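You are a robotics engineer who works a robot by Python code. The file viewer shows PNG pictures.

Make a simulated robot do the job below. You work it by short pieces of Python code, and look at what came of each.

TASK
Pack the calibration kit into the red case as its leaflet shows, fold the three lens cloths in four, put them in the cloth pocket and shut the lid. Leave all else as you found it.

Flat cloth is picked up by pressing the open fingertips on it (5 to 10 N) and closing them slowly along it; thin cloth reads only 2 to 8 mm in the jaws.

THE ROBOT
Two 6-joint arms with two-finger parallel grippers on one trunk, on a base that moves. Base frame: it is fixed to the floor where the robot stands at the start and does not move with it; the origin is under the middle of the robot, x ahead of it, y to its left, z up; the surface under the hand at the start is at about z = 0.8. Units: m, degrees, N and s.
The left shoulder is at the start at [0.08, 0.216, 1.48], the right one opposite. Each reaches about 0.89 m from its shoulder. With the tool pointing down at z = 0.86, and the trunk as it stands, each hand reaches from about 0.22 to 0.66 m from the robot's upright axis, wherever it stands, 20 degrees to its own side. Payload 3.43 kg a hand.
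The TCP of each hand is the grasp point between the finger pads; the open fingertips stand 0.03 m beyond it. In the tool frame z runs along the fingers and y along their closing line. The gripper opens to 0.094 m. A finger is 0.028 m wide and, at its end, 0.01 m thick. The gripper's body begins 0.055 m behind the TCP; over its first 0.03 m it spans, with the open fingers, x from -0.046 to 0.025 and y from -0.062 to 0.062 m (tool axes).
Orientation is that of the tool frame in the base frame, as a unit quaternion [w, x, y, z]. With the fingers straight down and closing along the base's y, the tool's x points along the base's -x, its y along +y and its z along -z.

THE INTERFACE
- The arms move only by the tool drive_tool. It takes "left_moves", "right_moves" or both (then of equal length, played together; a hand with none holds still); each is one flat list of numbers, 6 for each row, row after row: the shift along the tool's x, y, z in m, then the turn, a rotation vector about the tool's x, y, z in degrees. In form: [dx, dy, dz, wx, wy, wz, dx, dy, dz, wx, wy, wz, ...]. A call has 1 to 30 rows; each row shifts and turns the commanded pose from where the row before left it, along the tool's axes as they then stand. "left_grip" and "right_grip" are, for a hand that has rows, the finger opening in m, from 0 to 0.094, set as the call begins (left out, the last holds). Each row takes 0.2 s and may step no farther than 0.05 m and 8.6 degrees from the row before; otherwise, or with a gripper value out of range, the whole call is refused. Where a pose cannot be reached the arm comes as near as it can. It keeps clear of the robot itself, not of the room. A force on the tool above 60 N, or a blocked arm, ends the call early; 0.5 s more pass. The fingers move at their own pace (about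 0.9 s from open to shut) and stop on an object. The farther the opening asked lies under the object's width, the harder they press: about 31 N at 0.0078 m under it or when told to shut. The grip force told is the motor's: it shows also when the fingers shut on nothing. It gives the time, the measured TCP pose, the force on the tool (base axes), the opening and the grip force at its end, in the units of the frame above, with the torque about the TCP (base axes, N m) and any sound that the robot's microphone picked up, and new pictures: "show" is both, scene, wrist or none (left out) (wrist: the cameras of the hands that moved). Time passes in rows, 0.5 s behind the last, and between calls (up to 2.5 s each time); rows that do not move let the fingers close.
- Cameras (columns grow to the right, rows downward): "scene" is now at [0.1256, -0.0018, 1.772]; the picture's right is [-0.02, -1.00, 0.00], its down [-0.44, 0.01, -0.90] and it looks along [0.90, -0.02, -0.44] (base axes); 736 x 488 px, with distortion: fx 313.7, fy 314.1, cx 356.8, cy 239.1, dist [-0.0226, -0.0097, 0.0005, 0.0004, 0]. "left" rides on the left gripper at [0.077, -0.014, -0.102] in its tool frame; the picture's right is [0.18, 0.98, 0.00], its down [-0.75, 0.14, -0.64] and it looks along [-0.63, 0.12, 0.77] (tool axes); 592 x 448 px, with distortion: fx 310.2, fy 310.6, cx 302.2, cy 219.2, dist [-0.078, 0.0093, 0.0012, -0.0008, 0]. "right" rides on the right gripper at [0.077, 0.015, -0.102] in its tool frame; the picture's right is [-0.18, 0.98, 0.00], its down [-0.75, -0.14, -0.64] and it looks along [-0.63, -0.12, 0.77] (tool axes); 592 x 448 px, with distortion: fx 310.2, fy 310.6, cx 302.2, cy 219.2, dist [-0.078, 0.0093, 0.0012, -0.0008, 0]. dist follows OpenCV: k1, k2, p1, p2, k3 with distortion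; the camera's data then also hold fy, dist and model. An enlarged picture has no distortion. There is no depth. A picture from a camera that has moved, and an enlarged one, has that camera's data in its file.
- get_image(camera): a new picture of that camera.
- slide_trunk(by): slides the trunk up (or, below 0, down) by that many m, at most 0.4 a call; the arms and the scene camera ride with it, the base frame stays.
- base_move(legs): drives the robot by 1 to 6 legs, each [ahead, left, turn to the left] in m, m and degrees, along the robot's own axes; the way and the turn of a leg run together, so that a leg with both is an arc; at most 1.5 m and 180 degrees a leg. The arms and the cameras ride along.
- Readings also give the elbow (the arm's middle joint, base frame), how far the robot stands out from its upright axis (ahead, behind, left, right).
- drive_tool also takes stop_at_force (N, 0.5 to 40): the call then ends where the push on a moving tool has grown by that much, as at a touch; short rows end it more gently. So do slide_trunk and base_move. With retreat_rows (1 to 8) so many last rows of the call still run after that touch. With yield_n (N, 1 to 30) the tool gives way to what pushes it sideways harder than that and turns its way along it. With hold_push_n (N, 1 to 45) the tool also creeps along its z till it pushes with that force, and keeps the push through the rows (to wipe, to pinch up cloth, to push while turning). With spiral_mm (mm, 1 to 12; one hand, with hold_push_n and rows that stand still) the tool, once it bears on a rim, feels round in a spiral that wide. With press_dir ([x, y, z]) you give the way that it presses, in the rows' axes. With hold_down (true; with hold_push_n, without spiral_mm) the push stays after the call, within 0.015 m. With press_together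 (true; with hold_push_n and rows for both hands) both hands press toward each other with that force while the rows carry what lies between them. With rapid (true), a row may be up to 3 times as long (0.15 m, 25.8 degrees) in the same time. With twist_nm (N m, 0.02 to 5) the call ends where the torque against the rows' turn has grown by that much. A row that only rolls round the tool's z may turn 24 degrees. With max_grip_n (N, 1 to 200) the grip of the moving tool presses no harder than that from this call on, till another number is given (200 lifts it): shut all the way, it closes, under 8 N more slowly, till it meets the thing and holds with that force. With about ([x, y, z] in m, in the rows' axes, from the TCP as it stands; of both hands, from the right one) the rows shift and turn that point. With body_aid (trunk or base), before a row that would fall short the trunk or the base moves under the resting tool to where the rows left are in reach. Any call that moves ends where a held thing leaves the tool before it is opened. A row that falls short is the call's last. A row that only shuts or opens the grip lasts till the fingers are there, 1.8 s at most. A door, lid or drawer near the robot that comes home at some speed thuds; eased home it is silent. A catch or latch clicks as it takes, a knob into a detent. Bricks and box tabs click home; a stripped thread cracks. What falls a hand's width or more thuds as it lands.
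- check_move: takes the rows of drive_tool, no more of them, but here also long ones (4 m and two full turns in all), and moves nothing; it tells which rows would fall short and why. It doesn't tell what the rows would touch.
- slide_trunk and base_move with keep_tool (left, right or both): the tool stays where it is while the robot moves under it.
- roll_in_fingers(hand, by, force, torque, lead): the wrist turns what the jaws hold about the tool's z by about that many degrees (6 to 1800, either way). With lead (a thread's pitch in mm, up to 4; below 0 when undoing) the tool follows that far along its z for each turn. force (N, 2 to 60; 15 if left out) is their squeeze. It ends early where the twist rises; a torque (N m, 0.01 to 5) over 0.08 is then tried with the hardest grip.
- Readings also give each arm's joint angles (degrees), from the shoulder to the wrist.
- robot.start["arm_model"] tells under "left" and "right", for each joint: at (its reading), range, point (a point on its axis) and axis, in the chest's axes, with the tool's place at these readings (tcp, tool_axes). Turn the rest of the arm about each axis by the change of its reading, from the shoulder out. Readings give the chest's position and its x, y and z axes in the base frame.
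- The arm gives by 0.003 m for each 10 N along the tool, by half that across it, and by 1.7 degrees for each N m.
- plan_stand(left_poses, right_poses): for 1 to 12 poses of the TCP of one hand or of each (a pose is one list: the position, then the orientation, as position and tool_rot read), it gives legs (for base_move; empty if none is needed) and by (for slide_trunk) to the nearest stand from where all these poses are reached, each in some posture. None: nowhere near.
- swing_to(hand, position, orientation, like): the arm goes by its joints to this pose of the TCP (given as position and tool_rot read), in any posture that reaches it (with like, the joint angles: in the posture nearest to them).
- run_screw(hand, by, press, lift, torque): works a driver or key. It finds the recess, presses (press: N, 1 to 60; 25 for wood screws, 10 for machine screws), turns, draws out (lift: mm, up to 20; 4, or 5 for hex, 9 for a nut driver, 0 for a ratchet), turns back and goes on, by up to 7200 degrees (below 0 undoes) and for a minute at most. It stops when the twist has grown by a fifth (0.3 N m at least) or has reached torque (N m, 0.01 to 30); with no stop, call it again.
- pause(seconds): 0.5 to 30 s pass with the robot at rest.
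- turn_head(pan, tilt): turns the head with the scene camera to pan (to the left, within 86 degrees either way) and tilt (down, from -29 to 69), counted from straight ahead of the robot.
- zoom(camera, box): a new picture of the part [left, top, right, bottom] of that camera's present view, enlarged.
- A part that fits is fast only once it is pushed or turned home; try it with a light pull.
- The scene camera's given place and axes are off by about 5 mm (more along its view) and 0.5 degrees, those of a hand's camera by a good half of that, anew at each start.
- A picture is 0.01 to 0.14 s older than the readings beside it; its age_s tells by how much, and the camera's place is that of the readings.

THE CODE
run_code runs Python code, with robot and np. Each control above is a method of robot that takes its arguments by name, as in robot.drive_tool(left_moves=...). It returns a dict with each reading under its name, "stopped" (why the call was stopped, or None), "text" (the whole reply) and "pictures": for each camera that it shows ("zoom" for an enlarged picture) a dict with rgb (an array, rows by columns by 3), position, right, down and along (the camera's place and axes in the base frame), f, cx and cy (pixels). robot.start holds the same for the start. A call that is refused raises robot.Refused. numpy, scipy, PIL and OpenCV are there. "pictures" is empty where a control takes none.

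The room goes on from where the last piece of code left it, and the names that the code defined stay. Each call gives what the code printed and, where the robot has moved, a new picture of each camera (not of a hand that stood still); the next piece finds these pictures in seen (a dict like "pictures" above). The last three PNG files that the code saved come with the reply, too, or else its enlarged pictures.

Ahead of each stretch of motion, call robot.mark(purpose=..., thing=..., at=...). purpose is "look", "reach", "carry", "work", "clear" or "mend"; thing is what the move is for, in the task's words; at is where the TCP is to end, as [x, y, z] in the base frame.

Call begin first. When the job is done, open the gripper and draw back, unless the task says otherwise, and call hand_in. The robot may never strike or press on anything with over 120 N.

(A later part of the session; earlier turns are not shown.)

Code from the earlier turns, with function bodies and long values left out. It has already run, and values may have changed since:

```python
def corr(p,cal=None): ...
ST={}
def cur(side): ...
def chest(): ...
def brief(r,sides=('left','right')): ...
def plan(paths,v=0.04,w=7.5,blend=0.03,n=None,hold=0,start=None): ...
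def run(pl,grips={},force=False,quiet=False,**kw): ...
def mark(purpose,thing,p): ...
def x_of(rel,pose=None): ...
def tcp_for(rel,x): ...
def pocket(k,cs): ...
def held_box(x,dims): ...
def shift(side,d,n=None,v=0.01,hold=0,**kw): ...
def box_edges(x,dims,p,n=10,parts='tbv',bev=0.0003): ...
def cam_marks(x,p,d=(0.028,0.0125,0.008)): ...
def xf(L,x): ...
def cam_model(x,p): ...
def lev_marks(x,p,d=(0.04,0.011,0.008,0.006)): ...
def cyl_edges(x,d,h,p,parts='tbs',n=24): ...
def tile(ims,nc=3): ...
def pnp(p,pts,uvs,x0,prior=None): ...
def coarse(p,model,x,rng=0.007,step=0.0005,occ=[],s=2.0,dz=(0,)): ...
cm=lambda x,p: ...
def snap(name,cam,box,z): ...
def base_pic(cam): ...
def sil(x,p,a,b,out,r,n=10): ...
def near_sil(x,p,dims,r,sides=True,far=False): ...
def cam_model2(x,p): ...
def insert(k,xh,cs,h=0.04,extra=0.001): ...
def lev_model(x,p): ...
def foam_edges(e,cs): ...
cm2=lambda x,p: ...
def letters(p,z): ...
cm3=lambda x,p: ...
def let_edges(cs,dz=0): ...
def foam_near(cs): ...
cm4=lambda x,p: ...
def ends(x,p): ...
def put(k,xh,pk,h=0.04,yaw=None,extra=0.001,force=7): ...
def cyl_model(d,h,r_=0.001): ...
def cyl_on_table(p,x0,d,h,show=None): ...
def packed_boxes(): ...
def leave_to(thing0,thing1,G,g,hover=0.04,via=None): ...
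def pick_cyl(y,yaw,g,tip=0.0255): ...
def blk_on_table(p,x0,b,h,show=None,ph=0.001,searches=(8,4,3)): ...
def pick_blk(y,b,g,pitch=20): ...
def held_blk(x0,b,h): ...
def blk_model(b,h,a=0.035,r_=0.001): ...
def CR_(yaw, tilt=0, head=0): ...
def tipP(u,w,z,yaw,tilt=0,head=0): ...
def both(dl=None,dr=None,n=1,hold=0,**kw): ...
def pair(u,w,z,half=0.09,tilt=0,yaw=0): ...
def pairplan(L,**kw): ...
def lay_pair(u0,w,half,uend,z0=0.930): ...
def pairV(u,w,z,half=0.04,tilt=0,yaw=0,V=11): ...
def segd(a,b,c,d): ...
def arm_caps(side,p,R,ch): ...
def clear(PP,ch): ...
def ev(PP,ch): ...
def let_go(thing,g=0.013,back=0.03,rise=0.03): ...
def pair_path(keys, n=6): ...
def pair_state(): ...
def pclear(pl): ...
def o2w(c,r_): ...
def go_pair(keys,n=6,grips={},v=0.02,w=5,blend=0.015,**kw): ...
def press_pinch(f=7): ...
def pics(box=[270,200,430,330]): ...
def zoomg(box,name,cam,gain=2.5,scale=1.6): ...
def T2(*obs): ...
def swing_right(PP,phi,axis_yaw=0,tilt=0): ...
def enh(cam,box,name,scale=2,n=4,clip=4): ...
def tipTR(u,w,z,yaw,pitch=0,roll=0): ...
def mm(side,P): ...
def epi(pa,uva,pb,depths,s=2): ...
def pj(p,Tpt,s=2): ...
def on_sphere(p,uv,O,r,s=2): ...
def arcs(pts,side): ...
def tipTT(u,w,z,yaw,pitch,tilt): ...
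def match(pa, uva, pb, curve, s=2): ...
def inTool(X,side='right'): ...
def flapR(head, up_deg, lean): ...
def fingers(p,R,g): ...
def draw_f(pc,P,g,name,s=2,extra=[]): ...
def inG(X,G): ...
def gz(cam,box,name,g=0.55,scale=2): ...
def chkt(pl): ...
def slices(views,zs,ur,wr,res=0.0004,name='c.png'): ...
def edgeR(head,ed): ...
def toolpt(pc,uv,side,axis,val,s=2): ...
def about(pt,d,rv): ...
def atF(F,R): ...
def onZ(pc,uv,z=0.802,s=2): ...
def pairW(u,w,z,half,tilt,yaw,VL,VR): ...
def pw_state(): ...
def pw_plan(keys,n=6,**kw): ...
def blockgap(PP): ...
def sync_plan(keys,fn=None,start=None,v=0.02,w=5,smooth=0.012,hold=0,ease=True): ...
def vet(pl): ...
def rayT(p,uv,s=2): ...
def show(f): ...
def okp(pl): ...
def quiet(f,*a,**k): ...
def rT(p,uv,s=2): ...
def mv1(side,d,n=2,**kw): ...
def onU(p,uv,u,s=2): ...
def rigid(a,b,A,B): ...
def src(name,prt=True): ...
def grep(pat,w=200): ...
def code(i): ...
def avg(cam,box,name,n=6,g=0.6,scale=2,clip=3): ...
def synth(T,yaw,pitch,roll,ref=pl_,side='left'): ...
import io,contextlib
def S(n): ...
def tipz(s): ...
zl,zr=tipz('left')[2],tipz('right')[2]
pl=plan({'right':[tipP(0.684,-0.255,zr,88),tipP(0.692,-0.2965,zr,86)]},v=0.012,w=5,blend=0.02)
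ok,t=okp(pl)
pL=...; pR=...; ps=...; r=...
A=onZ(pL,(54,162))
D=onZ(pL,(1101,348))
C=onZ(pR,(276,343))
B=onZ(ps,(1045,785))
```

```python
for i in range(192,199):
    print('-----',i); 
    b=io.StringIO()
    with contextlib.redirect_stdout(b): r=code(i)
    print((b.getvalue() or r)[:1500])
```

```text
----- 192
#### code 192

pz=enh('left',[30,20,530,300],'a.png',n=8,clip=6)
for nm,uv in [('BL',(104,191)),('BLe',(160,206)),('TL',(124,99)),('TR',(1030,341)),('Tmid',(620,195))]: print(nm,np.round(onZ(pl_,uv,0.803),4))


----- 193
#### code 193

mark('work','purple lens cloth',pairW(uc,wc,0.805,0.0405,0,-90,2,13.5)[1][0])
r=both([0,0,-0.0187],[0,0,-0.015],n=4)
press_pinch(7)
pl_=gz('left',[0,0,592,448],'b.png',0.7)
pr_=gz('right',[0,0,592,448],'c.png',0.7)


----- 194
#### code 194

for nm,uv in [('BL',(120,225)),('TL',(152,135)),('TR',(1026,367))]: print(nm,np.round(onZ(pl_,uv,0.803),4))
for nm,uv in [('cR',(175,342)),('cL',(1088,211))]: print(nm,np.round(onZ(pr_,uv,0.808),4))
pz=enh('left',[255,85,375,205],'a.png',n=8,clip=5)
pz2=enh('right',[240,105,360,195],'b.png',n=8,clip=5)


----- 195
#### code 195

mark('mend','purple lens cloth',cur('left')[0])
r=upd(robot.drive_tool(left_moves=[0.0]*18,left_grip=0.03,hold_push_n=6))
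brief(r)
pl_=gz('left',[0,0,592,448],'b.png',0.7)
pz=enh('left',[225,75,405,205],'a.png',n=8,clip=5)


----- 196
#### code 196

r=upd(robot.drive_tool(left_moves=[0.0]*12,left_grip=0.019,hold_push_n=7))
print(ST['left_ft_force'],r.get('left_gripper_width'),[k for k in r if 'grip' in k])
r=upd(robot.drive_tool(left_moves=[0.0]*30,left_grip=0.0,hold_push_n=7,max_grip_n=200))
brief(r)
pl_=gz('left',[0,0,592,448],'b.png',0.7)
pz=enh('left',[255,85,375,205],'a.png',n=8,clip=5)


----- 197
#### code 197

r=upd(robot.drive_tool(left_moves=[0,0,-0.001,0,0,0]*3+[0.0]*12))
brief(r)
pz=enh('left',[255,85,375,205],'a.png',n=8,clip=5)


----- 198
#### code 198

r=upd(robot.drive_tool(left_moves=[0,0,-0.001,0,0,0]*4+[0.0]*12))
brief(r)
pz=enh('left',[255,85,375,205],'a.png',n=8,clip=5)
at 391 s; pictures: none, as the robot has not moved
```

```python
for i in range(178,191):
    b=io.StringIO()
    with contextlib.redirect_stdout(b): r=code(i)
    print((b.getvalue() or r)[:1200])
```

```text
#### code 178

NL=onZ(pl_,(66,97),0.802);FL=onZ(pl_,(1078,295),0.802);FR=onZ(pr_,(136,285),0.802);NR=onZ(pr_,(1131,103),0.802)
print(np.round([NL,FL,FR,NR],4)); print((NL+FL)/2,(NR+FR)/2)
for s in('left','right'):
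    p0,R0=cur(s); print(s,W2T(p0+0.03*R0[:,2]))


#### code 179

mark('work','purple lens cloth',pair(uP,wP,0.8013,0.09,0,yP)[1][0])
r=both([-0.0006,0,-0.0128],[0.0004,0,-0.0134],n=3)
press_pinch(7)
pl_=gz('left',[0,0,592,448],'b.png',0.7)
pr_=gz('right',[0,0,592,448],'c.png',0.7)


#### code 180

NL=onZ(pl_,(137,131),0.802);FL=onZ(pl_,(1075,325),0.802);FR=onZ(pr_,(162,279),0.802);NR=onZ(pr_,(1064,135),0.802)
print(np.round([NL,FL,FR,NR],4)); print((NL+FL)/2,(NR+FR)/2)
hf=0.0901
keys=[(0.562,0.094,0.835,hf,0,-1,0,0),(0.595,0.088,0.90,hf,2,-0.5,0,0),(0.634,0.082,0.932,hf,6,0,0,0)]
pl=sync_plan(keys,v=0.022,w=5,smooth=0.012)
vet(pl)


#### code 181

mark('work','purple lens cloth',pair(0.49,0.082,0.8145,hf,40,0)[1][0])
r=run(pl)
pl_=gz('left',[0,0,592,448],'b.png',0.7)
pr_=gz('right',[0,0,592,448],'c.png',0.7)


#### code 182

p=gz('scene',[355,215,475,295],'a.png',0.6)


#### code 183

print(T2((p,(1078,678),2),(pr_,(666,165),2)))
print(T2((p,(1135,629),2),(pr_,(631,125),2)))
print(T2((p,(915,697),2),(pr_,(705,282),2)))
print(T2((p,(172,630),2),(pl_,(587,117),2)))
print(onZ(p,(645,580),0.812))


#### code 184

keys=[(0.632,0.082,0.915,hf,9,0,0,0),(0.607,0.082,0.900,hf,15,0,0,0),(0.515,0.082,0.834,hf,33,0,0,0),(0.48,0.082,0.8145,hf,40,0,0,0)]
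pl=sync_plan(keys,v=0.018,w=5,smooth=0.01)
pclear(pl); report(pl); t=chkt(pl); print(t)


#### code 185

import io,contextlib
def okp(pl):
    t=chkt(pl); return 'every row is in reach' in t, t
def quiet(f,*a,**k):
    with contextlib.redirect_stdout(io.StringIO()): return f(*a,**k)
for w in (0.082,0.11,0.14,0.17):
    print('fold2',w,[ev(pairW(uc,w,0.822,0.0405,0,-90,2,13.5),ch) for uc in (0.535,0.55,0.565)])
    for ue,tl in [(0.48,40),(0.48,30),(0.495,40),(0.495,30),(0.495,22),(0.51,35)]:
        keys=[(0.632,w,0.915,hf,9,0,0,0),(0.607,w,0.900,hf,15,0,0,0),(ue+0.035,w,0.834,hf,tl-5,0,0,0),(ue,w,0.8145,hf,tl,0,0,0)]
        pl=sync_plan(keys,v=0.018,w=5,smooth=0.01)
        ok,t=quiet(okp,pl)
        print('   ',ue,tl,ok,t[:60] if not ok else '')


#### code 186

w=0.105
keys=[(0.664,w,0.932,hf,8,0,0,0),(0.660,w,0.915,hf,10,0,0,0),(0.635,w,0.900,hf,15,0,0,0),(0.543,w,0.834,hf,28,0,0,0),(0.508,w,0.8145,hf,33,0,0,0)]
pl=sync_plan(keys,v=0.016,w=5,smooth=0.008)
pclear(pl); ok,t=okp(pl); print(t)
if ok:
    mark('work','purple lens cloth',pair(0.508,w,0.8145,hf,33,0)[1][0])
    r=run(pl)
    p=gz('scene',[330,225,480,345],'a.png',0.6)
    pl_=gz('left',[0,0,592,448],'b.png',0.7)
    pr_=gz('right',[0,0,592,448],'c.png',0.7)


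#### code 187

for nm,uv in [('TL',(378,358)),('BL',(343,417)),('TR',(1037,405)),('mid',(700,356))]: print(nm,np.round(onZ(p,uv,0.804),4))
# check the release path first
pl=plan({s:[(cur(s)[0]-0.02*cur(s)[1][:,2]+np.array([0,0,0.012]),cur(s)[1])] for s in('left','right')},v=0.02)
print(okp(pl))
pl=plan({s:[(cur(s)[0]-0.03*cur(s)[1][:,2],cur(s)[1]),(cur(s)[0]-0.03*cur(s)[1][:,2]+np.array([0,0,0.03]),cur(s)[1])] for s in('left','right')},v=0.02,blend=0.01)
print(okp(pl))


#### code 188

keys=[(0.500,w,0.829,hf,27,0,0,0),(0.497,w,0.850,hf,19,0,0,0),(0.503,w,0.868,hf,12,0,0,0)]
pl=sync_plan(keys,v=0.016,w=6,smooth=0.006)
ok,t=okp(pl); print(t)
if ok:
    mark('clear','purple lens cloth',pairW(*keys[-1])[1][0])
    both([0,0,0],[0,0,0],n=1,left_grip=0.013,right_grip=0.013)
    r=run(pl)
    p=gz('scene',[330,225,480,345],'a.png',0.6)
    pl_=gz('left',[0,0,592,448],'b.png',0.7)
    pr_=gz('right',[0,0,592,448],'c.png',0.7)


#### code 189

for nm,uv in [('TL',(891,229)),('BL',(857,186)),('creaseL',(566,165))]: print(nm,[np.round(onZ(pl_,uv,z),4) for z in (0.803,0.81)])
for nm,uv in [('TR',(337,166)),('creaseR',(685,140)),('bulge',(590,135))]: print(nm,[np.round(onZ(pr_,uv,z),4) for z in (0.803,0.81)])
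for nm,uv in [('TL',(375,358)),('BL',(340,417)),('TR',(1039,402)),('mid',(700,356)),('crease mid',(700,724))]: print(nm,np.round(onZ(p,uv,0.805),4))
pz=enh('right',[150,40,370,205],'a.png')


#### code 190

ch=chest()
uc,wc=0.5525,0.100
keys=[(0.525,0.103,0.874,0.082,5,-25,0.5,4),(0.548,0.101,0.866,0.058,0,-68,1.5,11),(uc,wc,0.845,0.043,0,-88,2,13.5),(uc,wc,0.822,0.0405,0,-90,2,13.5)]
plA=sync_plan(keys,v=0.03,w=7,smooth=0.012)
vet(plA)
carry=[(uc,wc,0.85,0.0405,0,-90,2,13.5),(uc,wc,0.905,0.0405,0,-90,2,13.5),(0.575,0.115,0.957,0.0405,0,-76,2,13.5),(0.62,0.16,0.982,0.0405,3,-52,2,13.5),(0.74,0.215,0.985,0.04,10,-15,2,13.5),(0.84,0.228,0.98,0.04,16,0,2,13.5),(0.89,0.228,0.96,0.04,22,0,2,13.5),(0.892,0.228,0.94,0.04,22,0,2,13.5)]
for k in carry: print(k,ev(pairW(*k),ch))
at 391 s; pictures: none, as the robot has not moved
```

```python
pl=plan({'right':[tipP(0.690,-0.296,0.82,86),tipP(0.63,-0.28,0.83,87),tipP(0.5817,-0.268,0.821,88)]},v=0.028,w=6,blend=0.012)
ok,t=okp(pl);print(t)
if ok:
    mark('reach','orange lens cloth',tipP(0.5817,-0.268,0.8013,88)[0])
    r=run(pl)
    pR=corr(avg('right',[0,0,592,330],'r1.png',n=4,g=0.55,clip=2))
```

```text
every row is in reach
right 6 rows; min margin 23.2 at 3 [ -9.   3.   0.  89.   0. -92. -78.] max stretch 0.596 end [-11.  -2.   0.  94.   0. -91. -77.]
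t 392.3 stopped: None
right T [ 0.5809 -0.2678  0.85  ] yaw 88.0 pitch 0.2 roll -0.1 F [2.2, -0.5, -0.9] Tq [0.05, 0.35, 0.03] w 0.0 gf 11.5 q [-11.3, -2.7, 0.0, 93.8, 0.1, -90.9, -76.6]
base [0.131, -0.1553, -14.9] chest [0.1325, -0.1584, 1.4495] out [0.47, 0.38, 0.35, 0.35]
  > right joints allow a turn about the tool's z of: [240.0, -90.0]
at 392 s; pictures: scene, right, r1.png
```

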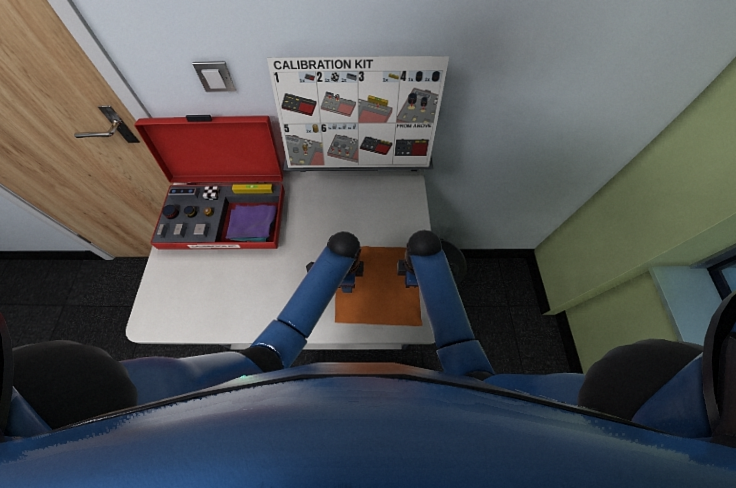

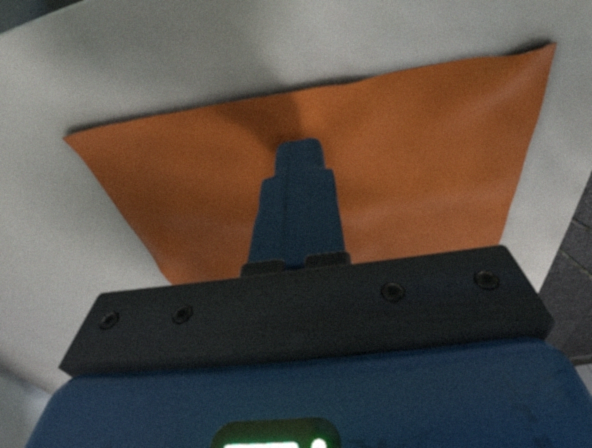

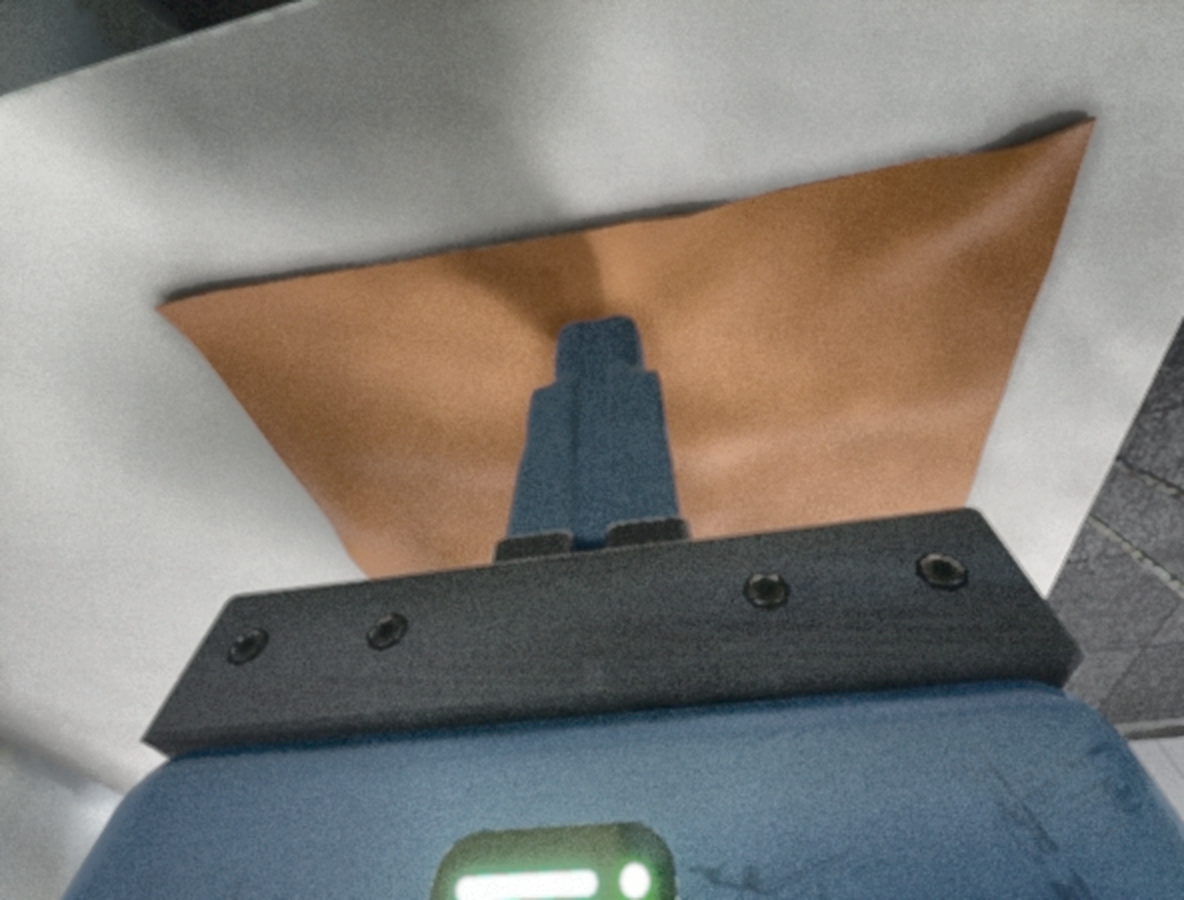

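```python
C=onZ(pR,(157,307),0.803);B=onZ(pR,(1094,120),0.803);m=(B+C)/2;print(C,B,m,np.linalg.norm(B-C))
uR=m[0]+0.0012-0.0003
print(uR)
pl=plan({'right':[tipP(uR,-0.268,0.810,88),tipP(uR,-0.268,0.8028,88)]},v=0.006,w=5,blend=0.004)
r=run(pl,grips={'right':0.044})
mark('work','orange lens cloth',tipP(uR,-0.268,0.8013,88)[0])
r=both([0,0,0],[0,0,0],n=4,hold_push_n=7); print('press',ST['left_ft_force'],ST['right_ft_force'],tipz('left'),tipz('right'))
r=both([0,0,0],[0,0,0],n=6,hold_push_n=7,left_grip=0.0,right_grip=0.0,max_grip_n=25); brief(r)
pR=corr(avg('right',[0,0,592,330],'r1.png',n=4,g=0.55,clip=2))
pL=corr(avg('left',[0,0,592,330],'l1.png',n=4,g=0.55,clip=2))
```

```text
[ 0.7056 -0.3048  0.803 ] [ 0.459 -0.298  0.803] [ 0.5823 -0.3014  0.803 ] 0.24669373725329954
0.5832
right 4 rows; min margin 24.7 at 0 [-11.  -2.   0.  93.   0. -90. -77.] max stretch 0.535 end [-11.  -2.   0.  90.  -0. -88. -77.]
t 393.4 stopped: None
right T [ 0.5843 -0.2677  0.8322] yaw 88.0 pitch -0.2 roll 0.1 F [0.2, -0.2, 1.0] Tq [0.14, 0.14, -0.04] w 0.0438 gf 0.2 q [-11.4, -1.5, 0.0, 89.4, -0.1, -88.1, -76.6]
base [0.131, -0.1553, -14.9] chest [0.1325, -0.1583, 1.4494] out [0.47, 0.38, 0.35, 0.35]
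  > right joints allow a turn about the tool's z of: [240.0, -90.0]
press [2.1, -0.8, 7.8] [-0.4, -1.3, 8.2] [ 0.5874 -0.0878  0.8013] [ 0.5841 -0.2676  0.8015]
t 397.2 stopped: None
left T [ 0.5871 -0.0882  0.8312] yaw -92.0 pitch -0.0 roll 0.3 F [1.5, 0.0, 7.2] Tq [0.12, 0.29, -0.06] w 0.0022 gf 31.2 q [-28.7, 5.4, 0.0, 81.1, -0.1, -86.3, -63.5]
right T [ 0.5841 -0.2677  0.8315] yaw 88.0 pitch -0.2 roll 0.1 F [0.0, 1.2, 7.1] Tq [0.08, 0.11, -0.05] w 0.0022 gf 30.9 q [-11.3, -1.4, 0.0, 89.0, -0.1, -87.9, -76.6]
base [0.131, -0.1553, -14.9] chest [0.1313, -0.1575, 1.4495] out [0.47, 0.38, 0.35, 0.35]
  > left joints allow a turn about the tool's z of: [100.0, -230.0]
  > right joints allow a turn about the tool's z of: [240.0, -90.0]
at 397 s; pictures: scene, right, left, r1.png, l1.png
```

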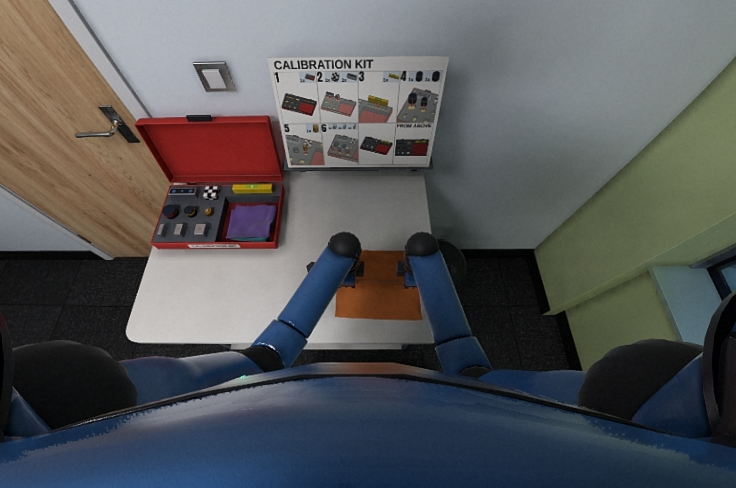

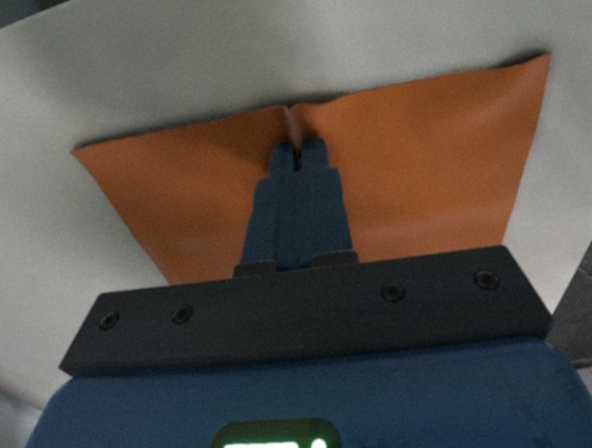

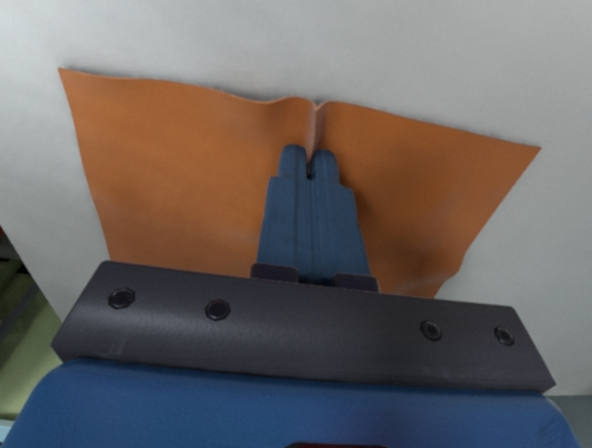

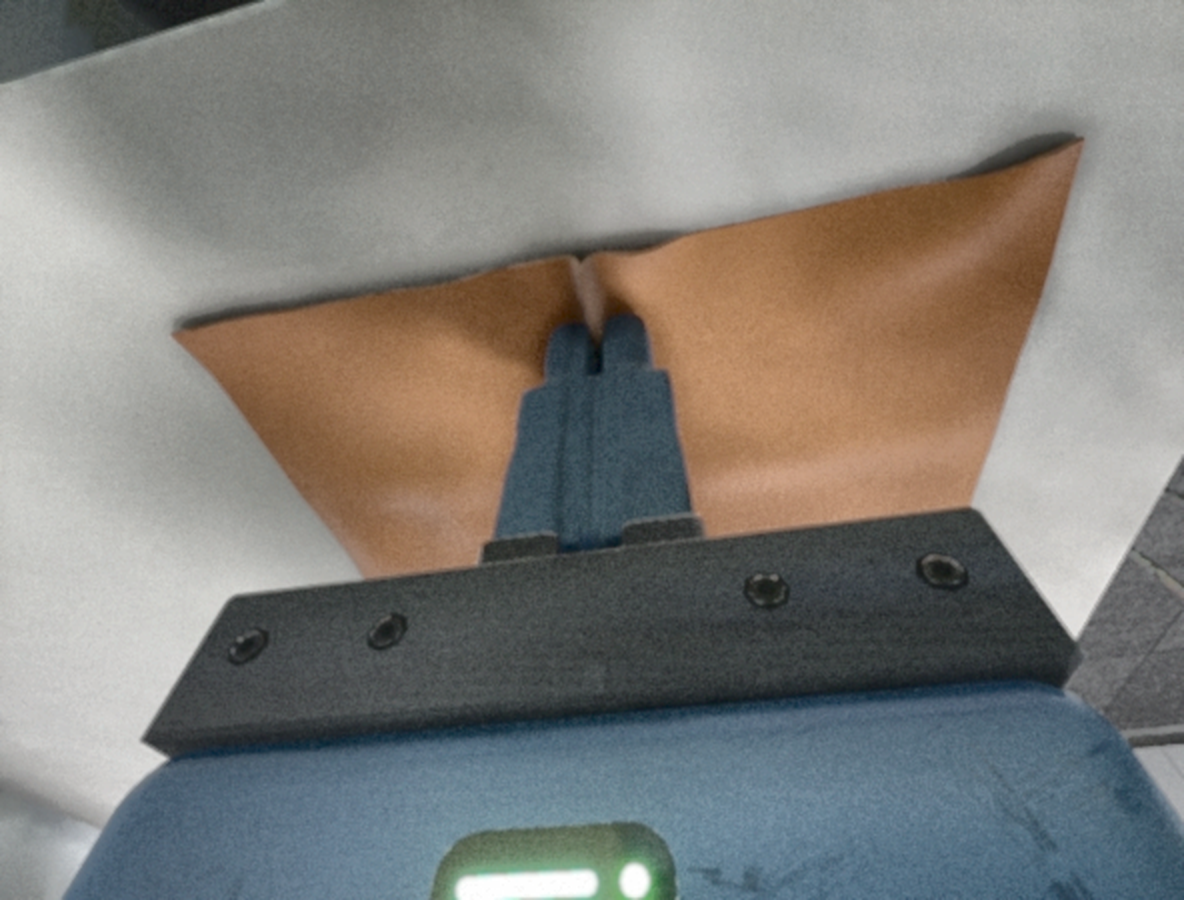

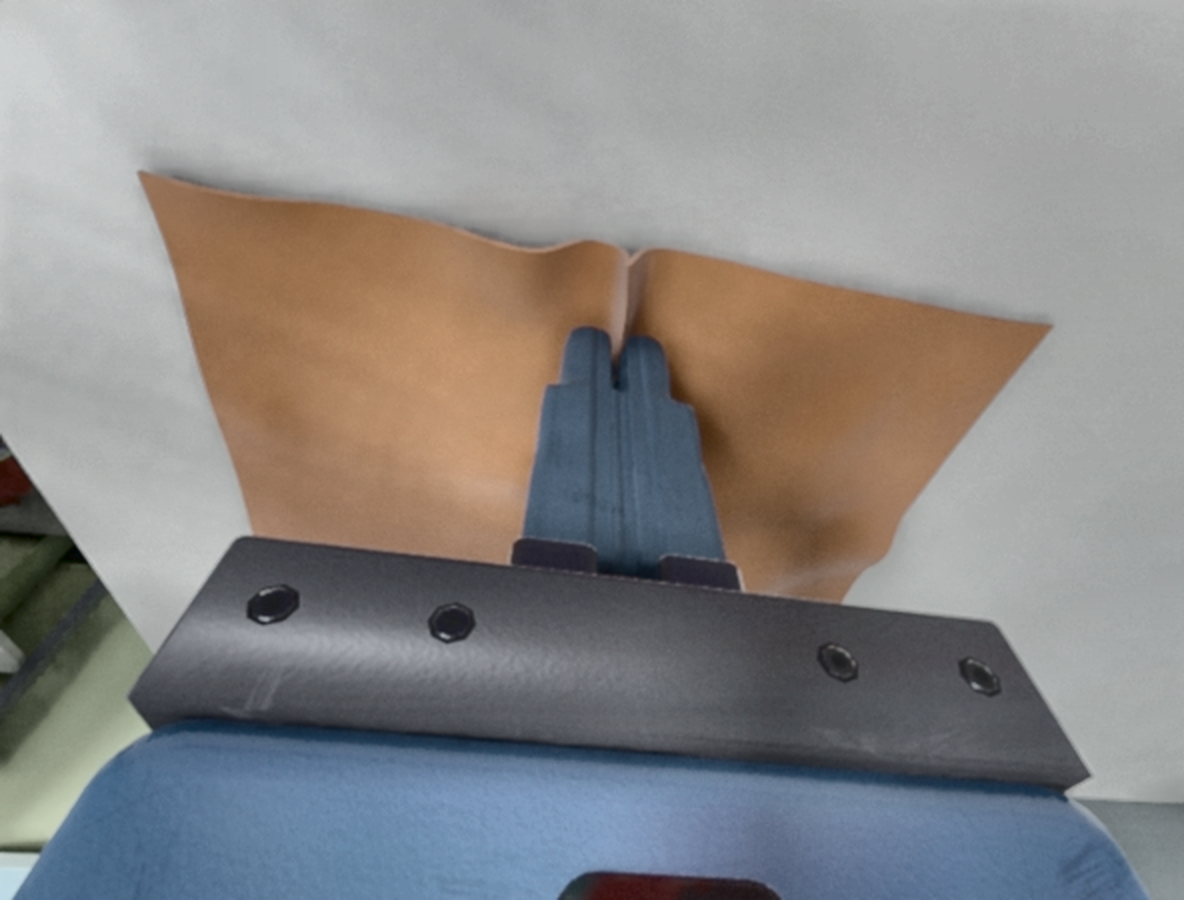

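```python
A=onZ(pL,(138,171),0.803);D=onZ(pL,(1053,325),0.803);print('A',A,'D',D,(A+D)/2,np.linalg.norm(A-D))
C=onZ(pR,(171,334),0.803);B=onZ(pR,(1083,138),0.803);print('C',C,'B',B,(B+C)/2,np.linalg.norm(B-C))
print(tipz('left'),tipz('right'),np.round(pw_state(),4))
ch=chest()
for w in (-0.02,0.0,0.02,-0.21,-0.23):
    print('fold2',w,[ev(pairW(uc,w,0.822,0.0405,0,90,13.5,2),ch) for uc in (0.535,0.55,0.565)],[ev(pairW(uc,w,0.822,0.0405,0,-90,2,13.5),ch) for uc in (0.535,0.55,0.565)])
for w in (-0.05,-0.1,-0.15,-0.18):
    print('fold2',w,[ev(pairW(uc,w,0.822,0.0405,0,90,13.5,2),ch) for uc in (0.535,0.55,0.565)],[ev(pairW(uc,w,0.822,0.0405,0,-90,2,13.5),ch) for uc in (0.535,0.55,0.565)])
```

```text
A [ 0.4815 -0.0509  0.803 ] D [ 0.6959 -0.0558  0.803 ] [ 0.5887 -0.0534  0.803 ] 0.2144559861603308
C [ 0.6923 -0.3028  0.803 ] B [ 0.4754 -0.3004  0.803 ] [ 0.5838 -0.3016  0.803 ] 0.2169132776019025
[ 0.5873 -0.088   0.8012] [ 0.584  -0.2678  0.8015] [ 0.5856 -0.1779  0.8014  0.0899  0.0629 -1.046  -0.2209 -0.1366]
fold2 -0.02 ['28/0.61/14', '29/0.61/13', '30/0.62/11'] ['11/0.54/-37', '10/0.55/-38', '10/0.55/-39']
fold2 0.0 ['29/0.62/17', '30/0.62/16', '31/0.63/15'] ['8/0.56/-44', '7/0.56/-45', '7/0.57/-46']
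fold2 0.02 ['31/0.63/21', '32/0.64/19', '33/0.64/18'] ['5/0.57/-50', '4/0.57/-51', '4/0.58/-52']
fold2 -0.21 ['12/0.54/-34', '12/0.54/-36', '11/0.55/-37'] ['27/0.60/13', '28/0.61/11', '29/0.62/9']
fold2 -0.23 ['9/0.55/-41', '9/0.56/-42', '8/0.56/-43'] ['28/0.61/16', '29/0.62/15', '31/0.63/14']
fold2 -0.05 ['26/0.59/8', '27/0.60/6', '28/0.61/5'] ['16/0.54/-27', '15/0.55/-29', '14/0.56/-30']
fold2 -0.1 ['24/0.57/-3', '25/0.58/-5', '25/0.59/-6'] ['22/0.55/-12', '21/0.56/-14', '20/0.57/-15']
fold2 -0.15 ['21/0.55/-15', '20/0.56/-17', '19/0.57/-19'] ['24/0.57/-0', '25/0.58/-2', '26/0.59/-4']
fold2 -0.18 ['17/0.54/-24', '16/0.55/-26', '15/0.56/-28'] ['26/0.59/7', '26/0.60/5', '27/0.60/3']
at 397 s; pictures: none, as the robot has not moved
```

```python
hf=0.0899;wL=0.0
keys=[(0.5856,-0.178,0.835,hf,0,-1,0,0),(0.590,-0.174,0.90,hf,1,-1,0,0),(0.615,-0.125,0.936,hf,3,-0.5,0,0),(0.655,-0.035,0.938,hf,7,0,0,0),(0.664,wL,0.930,hf,8,0,0,0)]
pl=sync_plan(keys,v=0.021,w=5,smooth=0.014)
pclear(pl); ok,t=okp(pl); print(t)
lay=[(0.660,wL,0.915,hf,10,0,0,0),(0.635,wL,0.900,hf,15,0,0,0),(0.543,wL,0.834,hf,28,0,0,0),(0.508,wL,0.8145,hf,33,0,0,0)]
pl2=sync_plan(keys+lay,v=0.028,w=6,smooth=0.008); print(len(pl2['left']),okp(pl2))
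if ok:
    mark('work','orange lens cloth',pair(0.508,wL,0.8145,hf,33,0)[1][0])
    r=run(pl)
    ps=corr(avg('scene',[270,200,420,320],'o1.png',n=4,g=0.55,clip=2))
```

```text
arm clearance 0.087 wr-wr row 0
every row is in reach
20 (True, 'every row is in reach')
left 16 rows; min margin 7.5 at 8 [ -19.    5.    0.  105.   -1. -107.  -71.] max stretch 0.559 end [  -1.    6.    0.  104.   -0. -101.  -89.]
right 16 rows; min margin 7.4 at 8 [ -19.    5.    0.  106.   -1. -108.  -71.] max stretch 0.539 end [-32.  17.   0.  89.  -4. -99. -58.]
t 401.0 stopped: None
left T [0.6609 0.0914 0.9555] yaw -89.9 pitch 0.1 roll 7.7 F [1.1, -2.8, 0.0] Tq [0.44, 0.15, 0.04] w 0.0022 gf 31.2 q [-0.6, 5.6, 0.0, 103.0, 0.0, -100.9, -89.2]
right T [ 0.6593 -0.0899  0.9563] yaw 89.9 pitch -0.2 roll -7.8 F [0.3, -0.8, -0.4] Tq [0.19, 0.13, -0.03] w 0.0022 gf 31.0 q [-32.7, 16.6, 0.0, 88.5, -4.4, -98.6, -58.1]
base [0.131, -0.1553, -14.9] chest [0.1325, -0.1587, 1.4494] out [0.53, 0.38, 0.35, 0.35]
  > left joints allow a turn about the tool's z of: [80.0, -260.0]
  > right joints allow a turn about the tool's z of: [230.0, -110.0]
at 402 s; pictures: scene, right, left, o1.png
```

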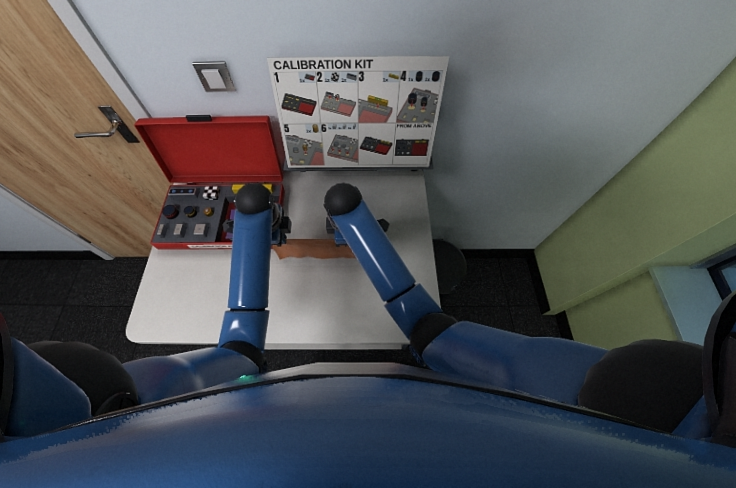

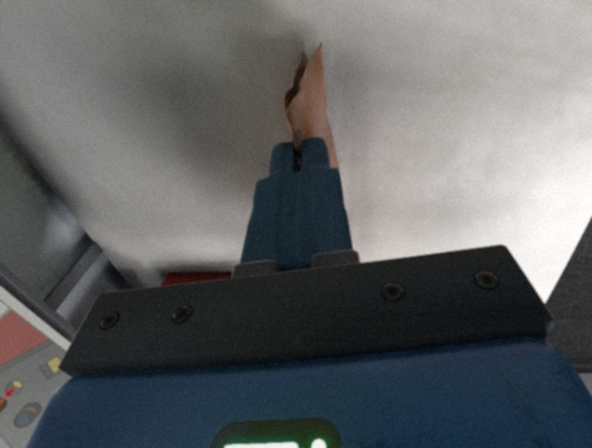

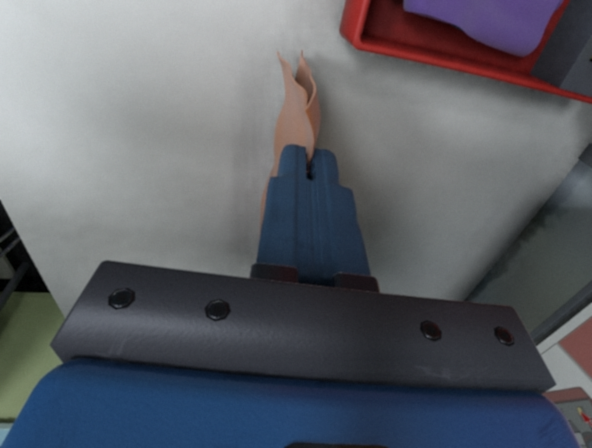

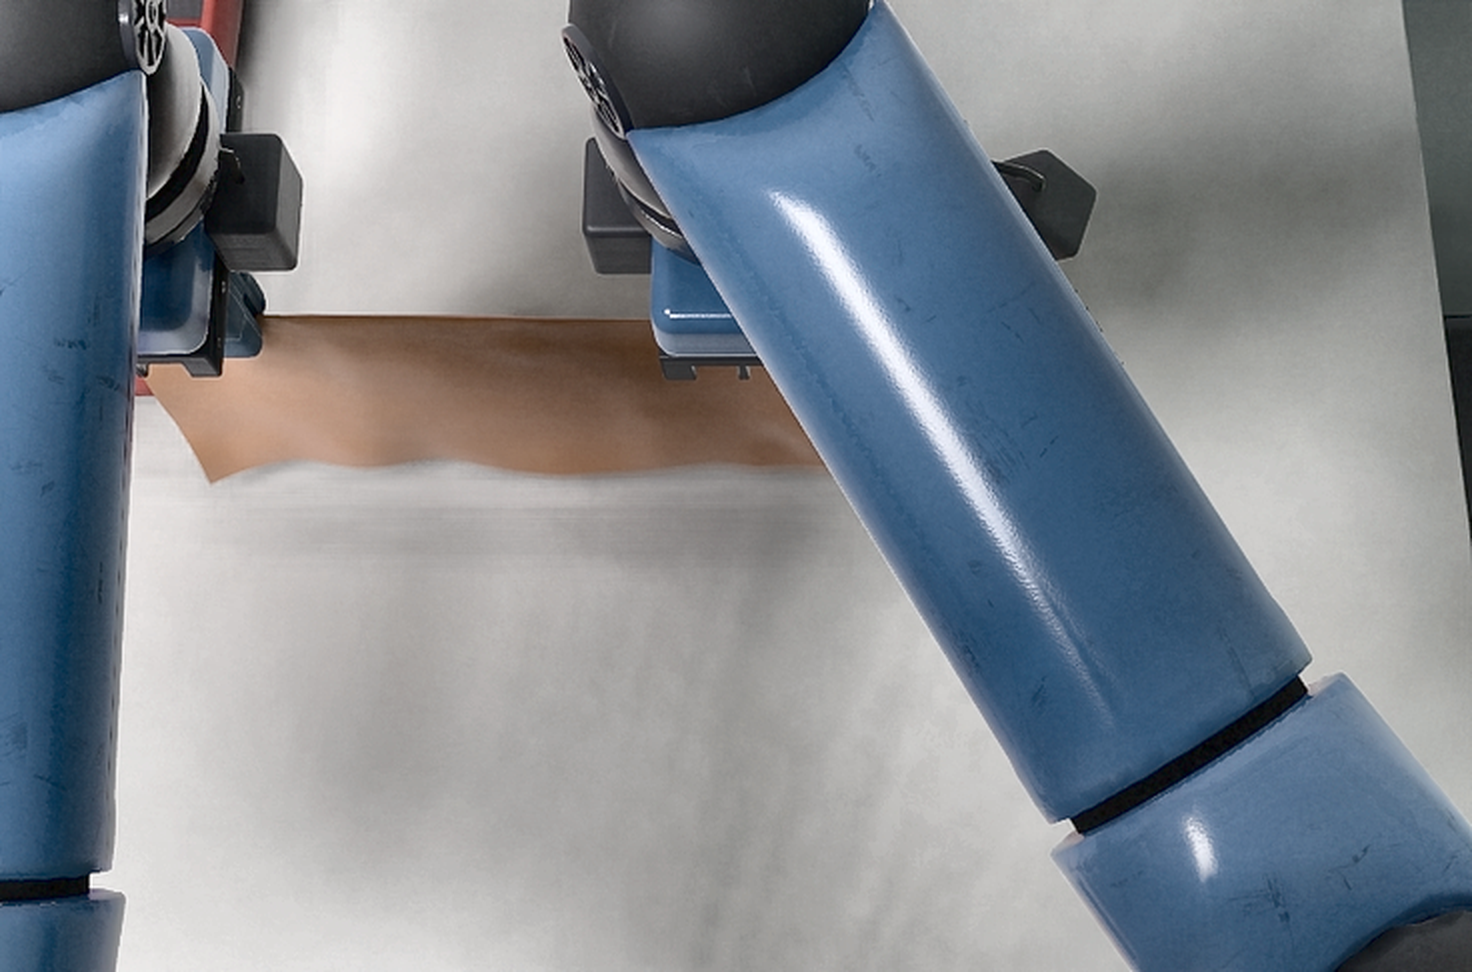

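```python
pL=corr(avg('left',[230,30,370,135],'l1.png',n=4,g=0.55,clip=2))
pR=corr(avg('right',[240,25,380,130],'r1.png',n=4,g=0.55,clip=2))
```

```text
at 402 s; pictures: l1.png, r1.png
```

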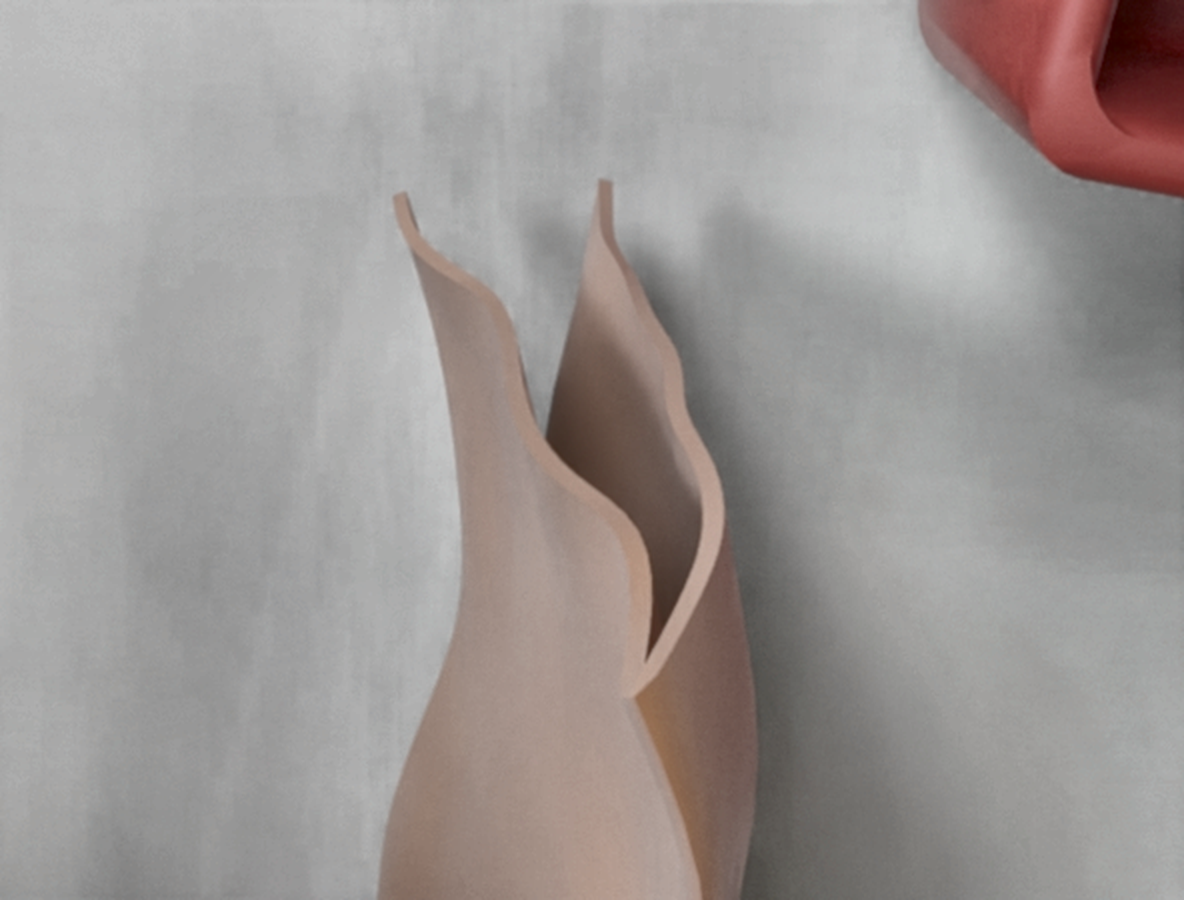

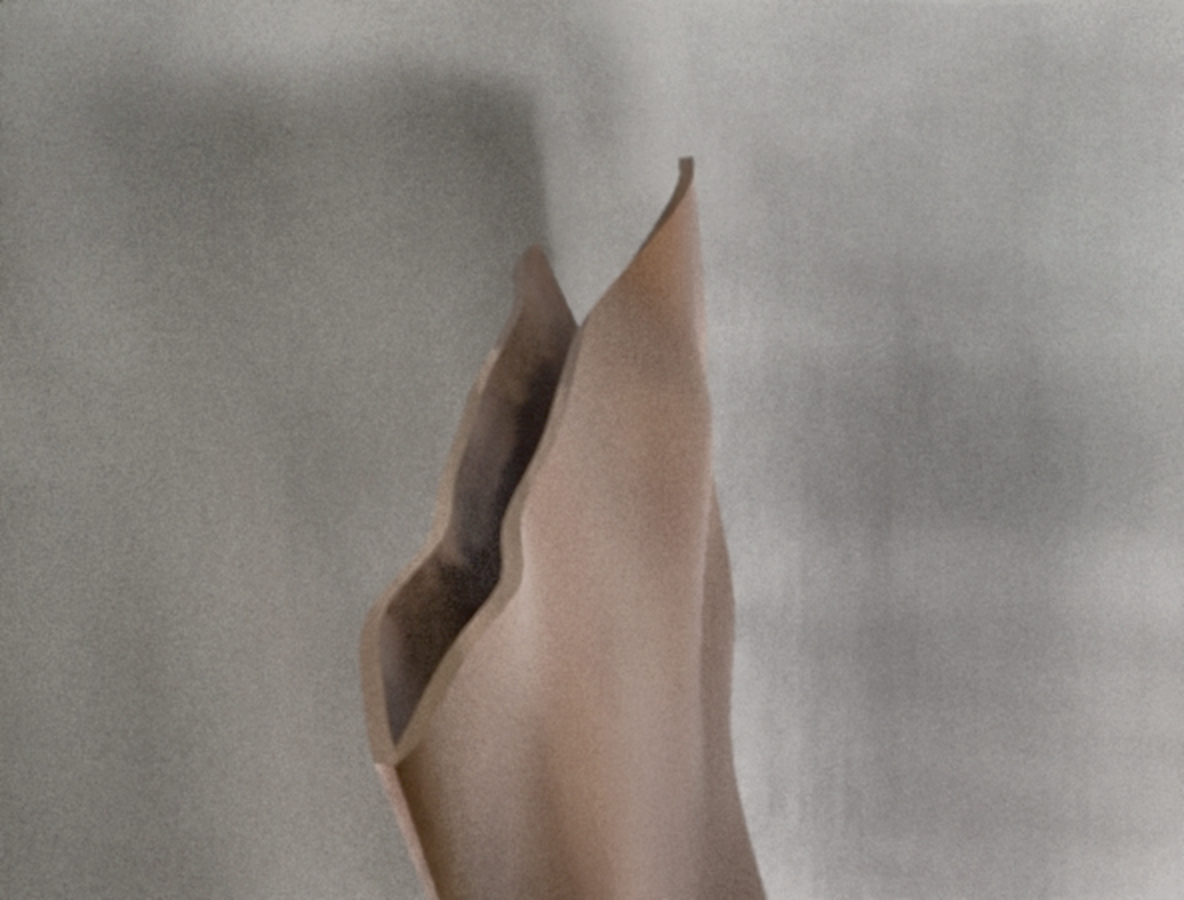

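```python
print(T2((ps,(212,484),2),(pL,(400,195),2)),np.round(pw_state(),4))
pl=sync_plan(lay,v=0.016,w=5,smooth=0.008)
pclear(pl); ok,t=okp(pl); print(t)
if ok:
    r=run(pl)
    ps=corr(avg('scene',[255,225,405,345],'o1.png',n=4,g=0.55,clip=2))
    pR=corr(avg('right',[0,0,592,330],'r1.png',n=4,g=0.55,clip=2))
    pL=corr(avg('left',[0,0,592,330],'l1.png',n=4,g=0.55,clip=2))
```

```text
(array([0.6553, 0.12  , 0.8137]), array([0.6, 0.6])) [ 0.6642  0.0007  0.9262  0.0907  7.7447 -0.4594 -0.1355 -0.0841]
arm clearance 0.088 wr-wr row 4
every row is in reach
left 14 rows; min margin 16.4 at 0 [ -1.   4.   0. 104.  -0. -99. -89.] max stretch 0.480 end [ -3. -33.   0. 109.  -2. -43. -86.]
right 14 rows; min margin 18.4 at 0 [-33.  15.   0.  89.  -5. -97. -57.] max stretch 0.538 end [-62. -11.   0.  94. -31. -69. -21.]
t 405.0 stopped: None
left T [0.4914 0.09   0.8395] yaw -89.6 pitch 0.7 roll 32.9 F [0.0, -0.4, 2.8] Tq [0.15, 0.38, 0.05] w 0.0022 gf 30.5 q [-1.8, -33.1, 0.0, 108.9, -0.6, -42.9, -87.8]
right T [ 0.4923 -0.0901  0.8394] yaw 90.1 pitch 0.0 roll -32.9 F [2.8, 0.3, -1.1] Tq [0.01, 0.53, 0.08] w 0.0022 gf 31.2 q [-61.6, -11.1, 0.0, 94.1, -30.8, -68.9, -21.0]
base [0.131, -0.1553, -14.9] chest [0.1328, -0.1582, 1.4494] out [0.35, 0.38, 0.35, 0.35]
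  > left joints allow a turn about the tool's z of: [80.0, -260.0]
  > right joints allow a turn about the tool's z of: [190.0, -150.0]
at 405 s; pictures: scene, right, left, o1.png, r1.png, l1.png
```

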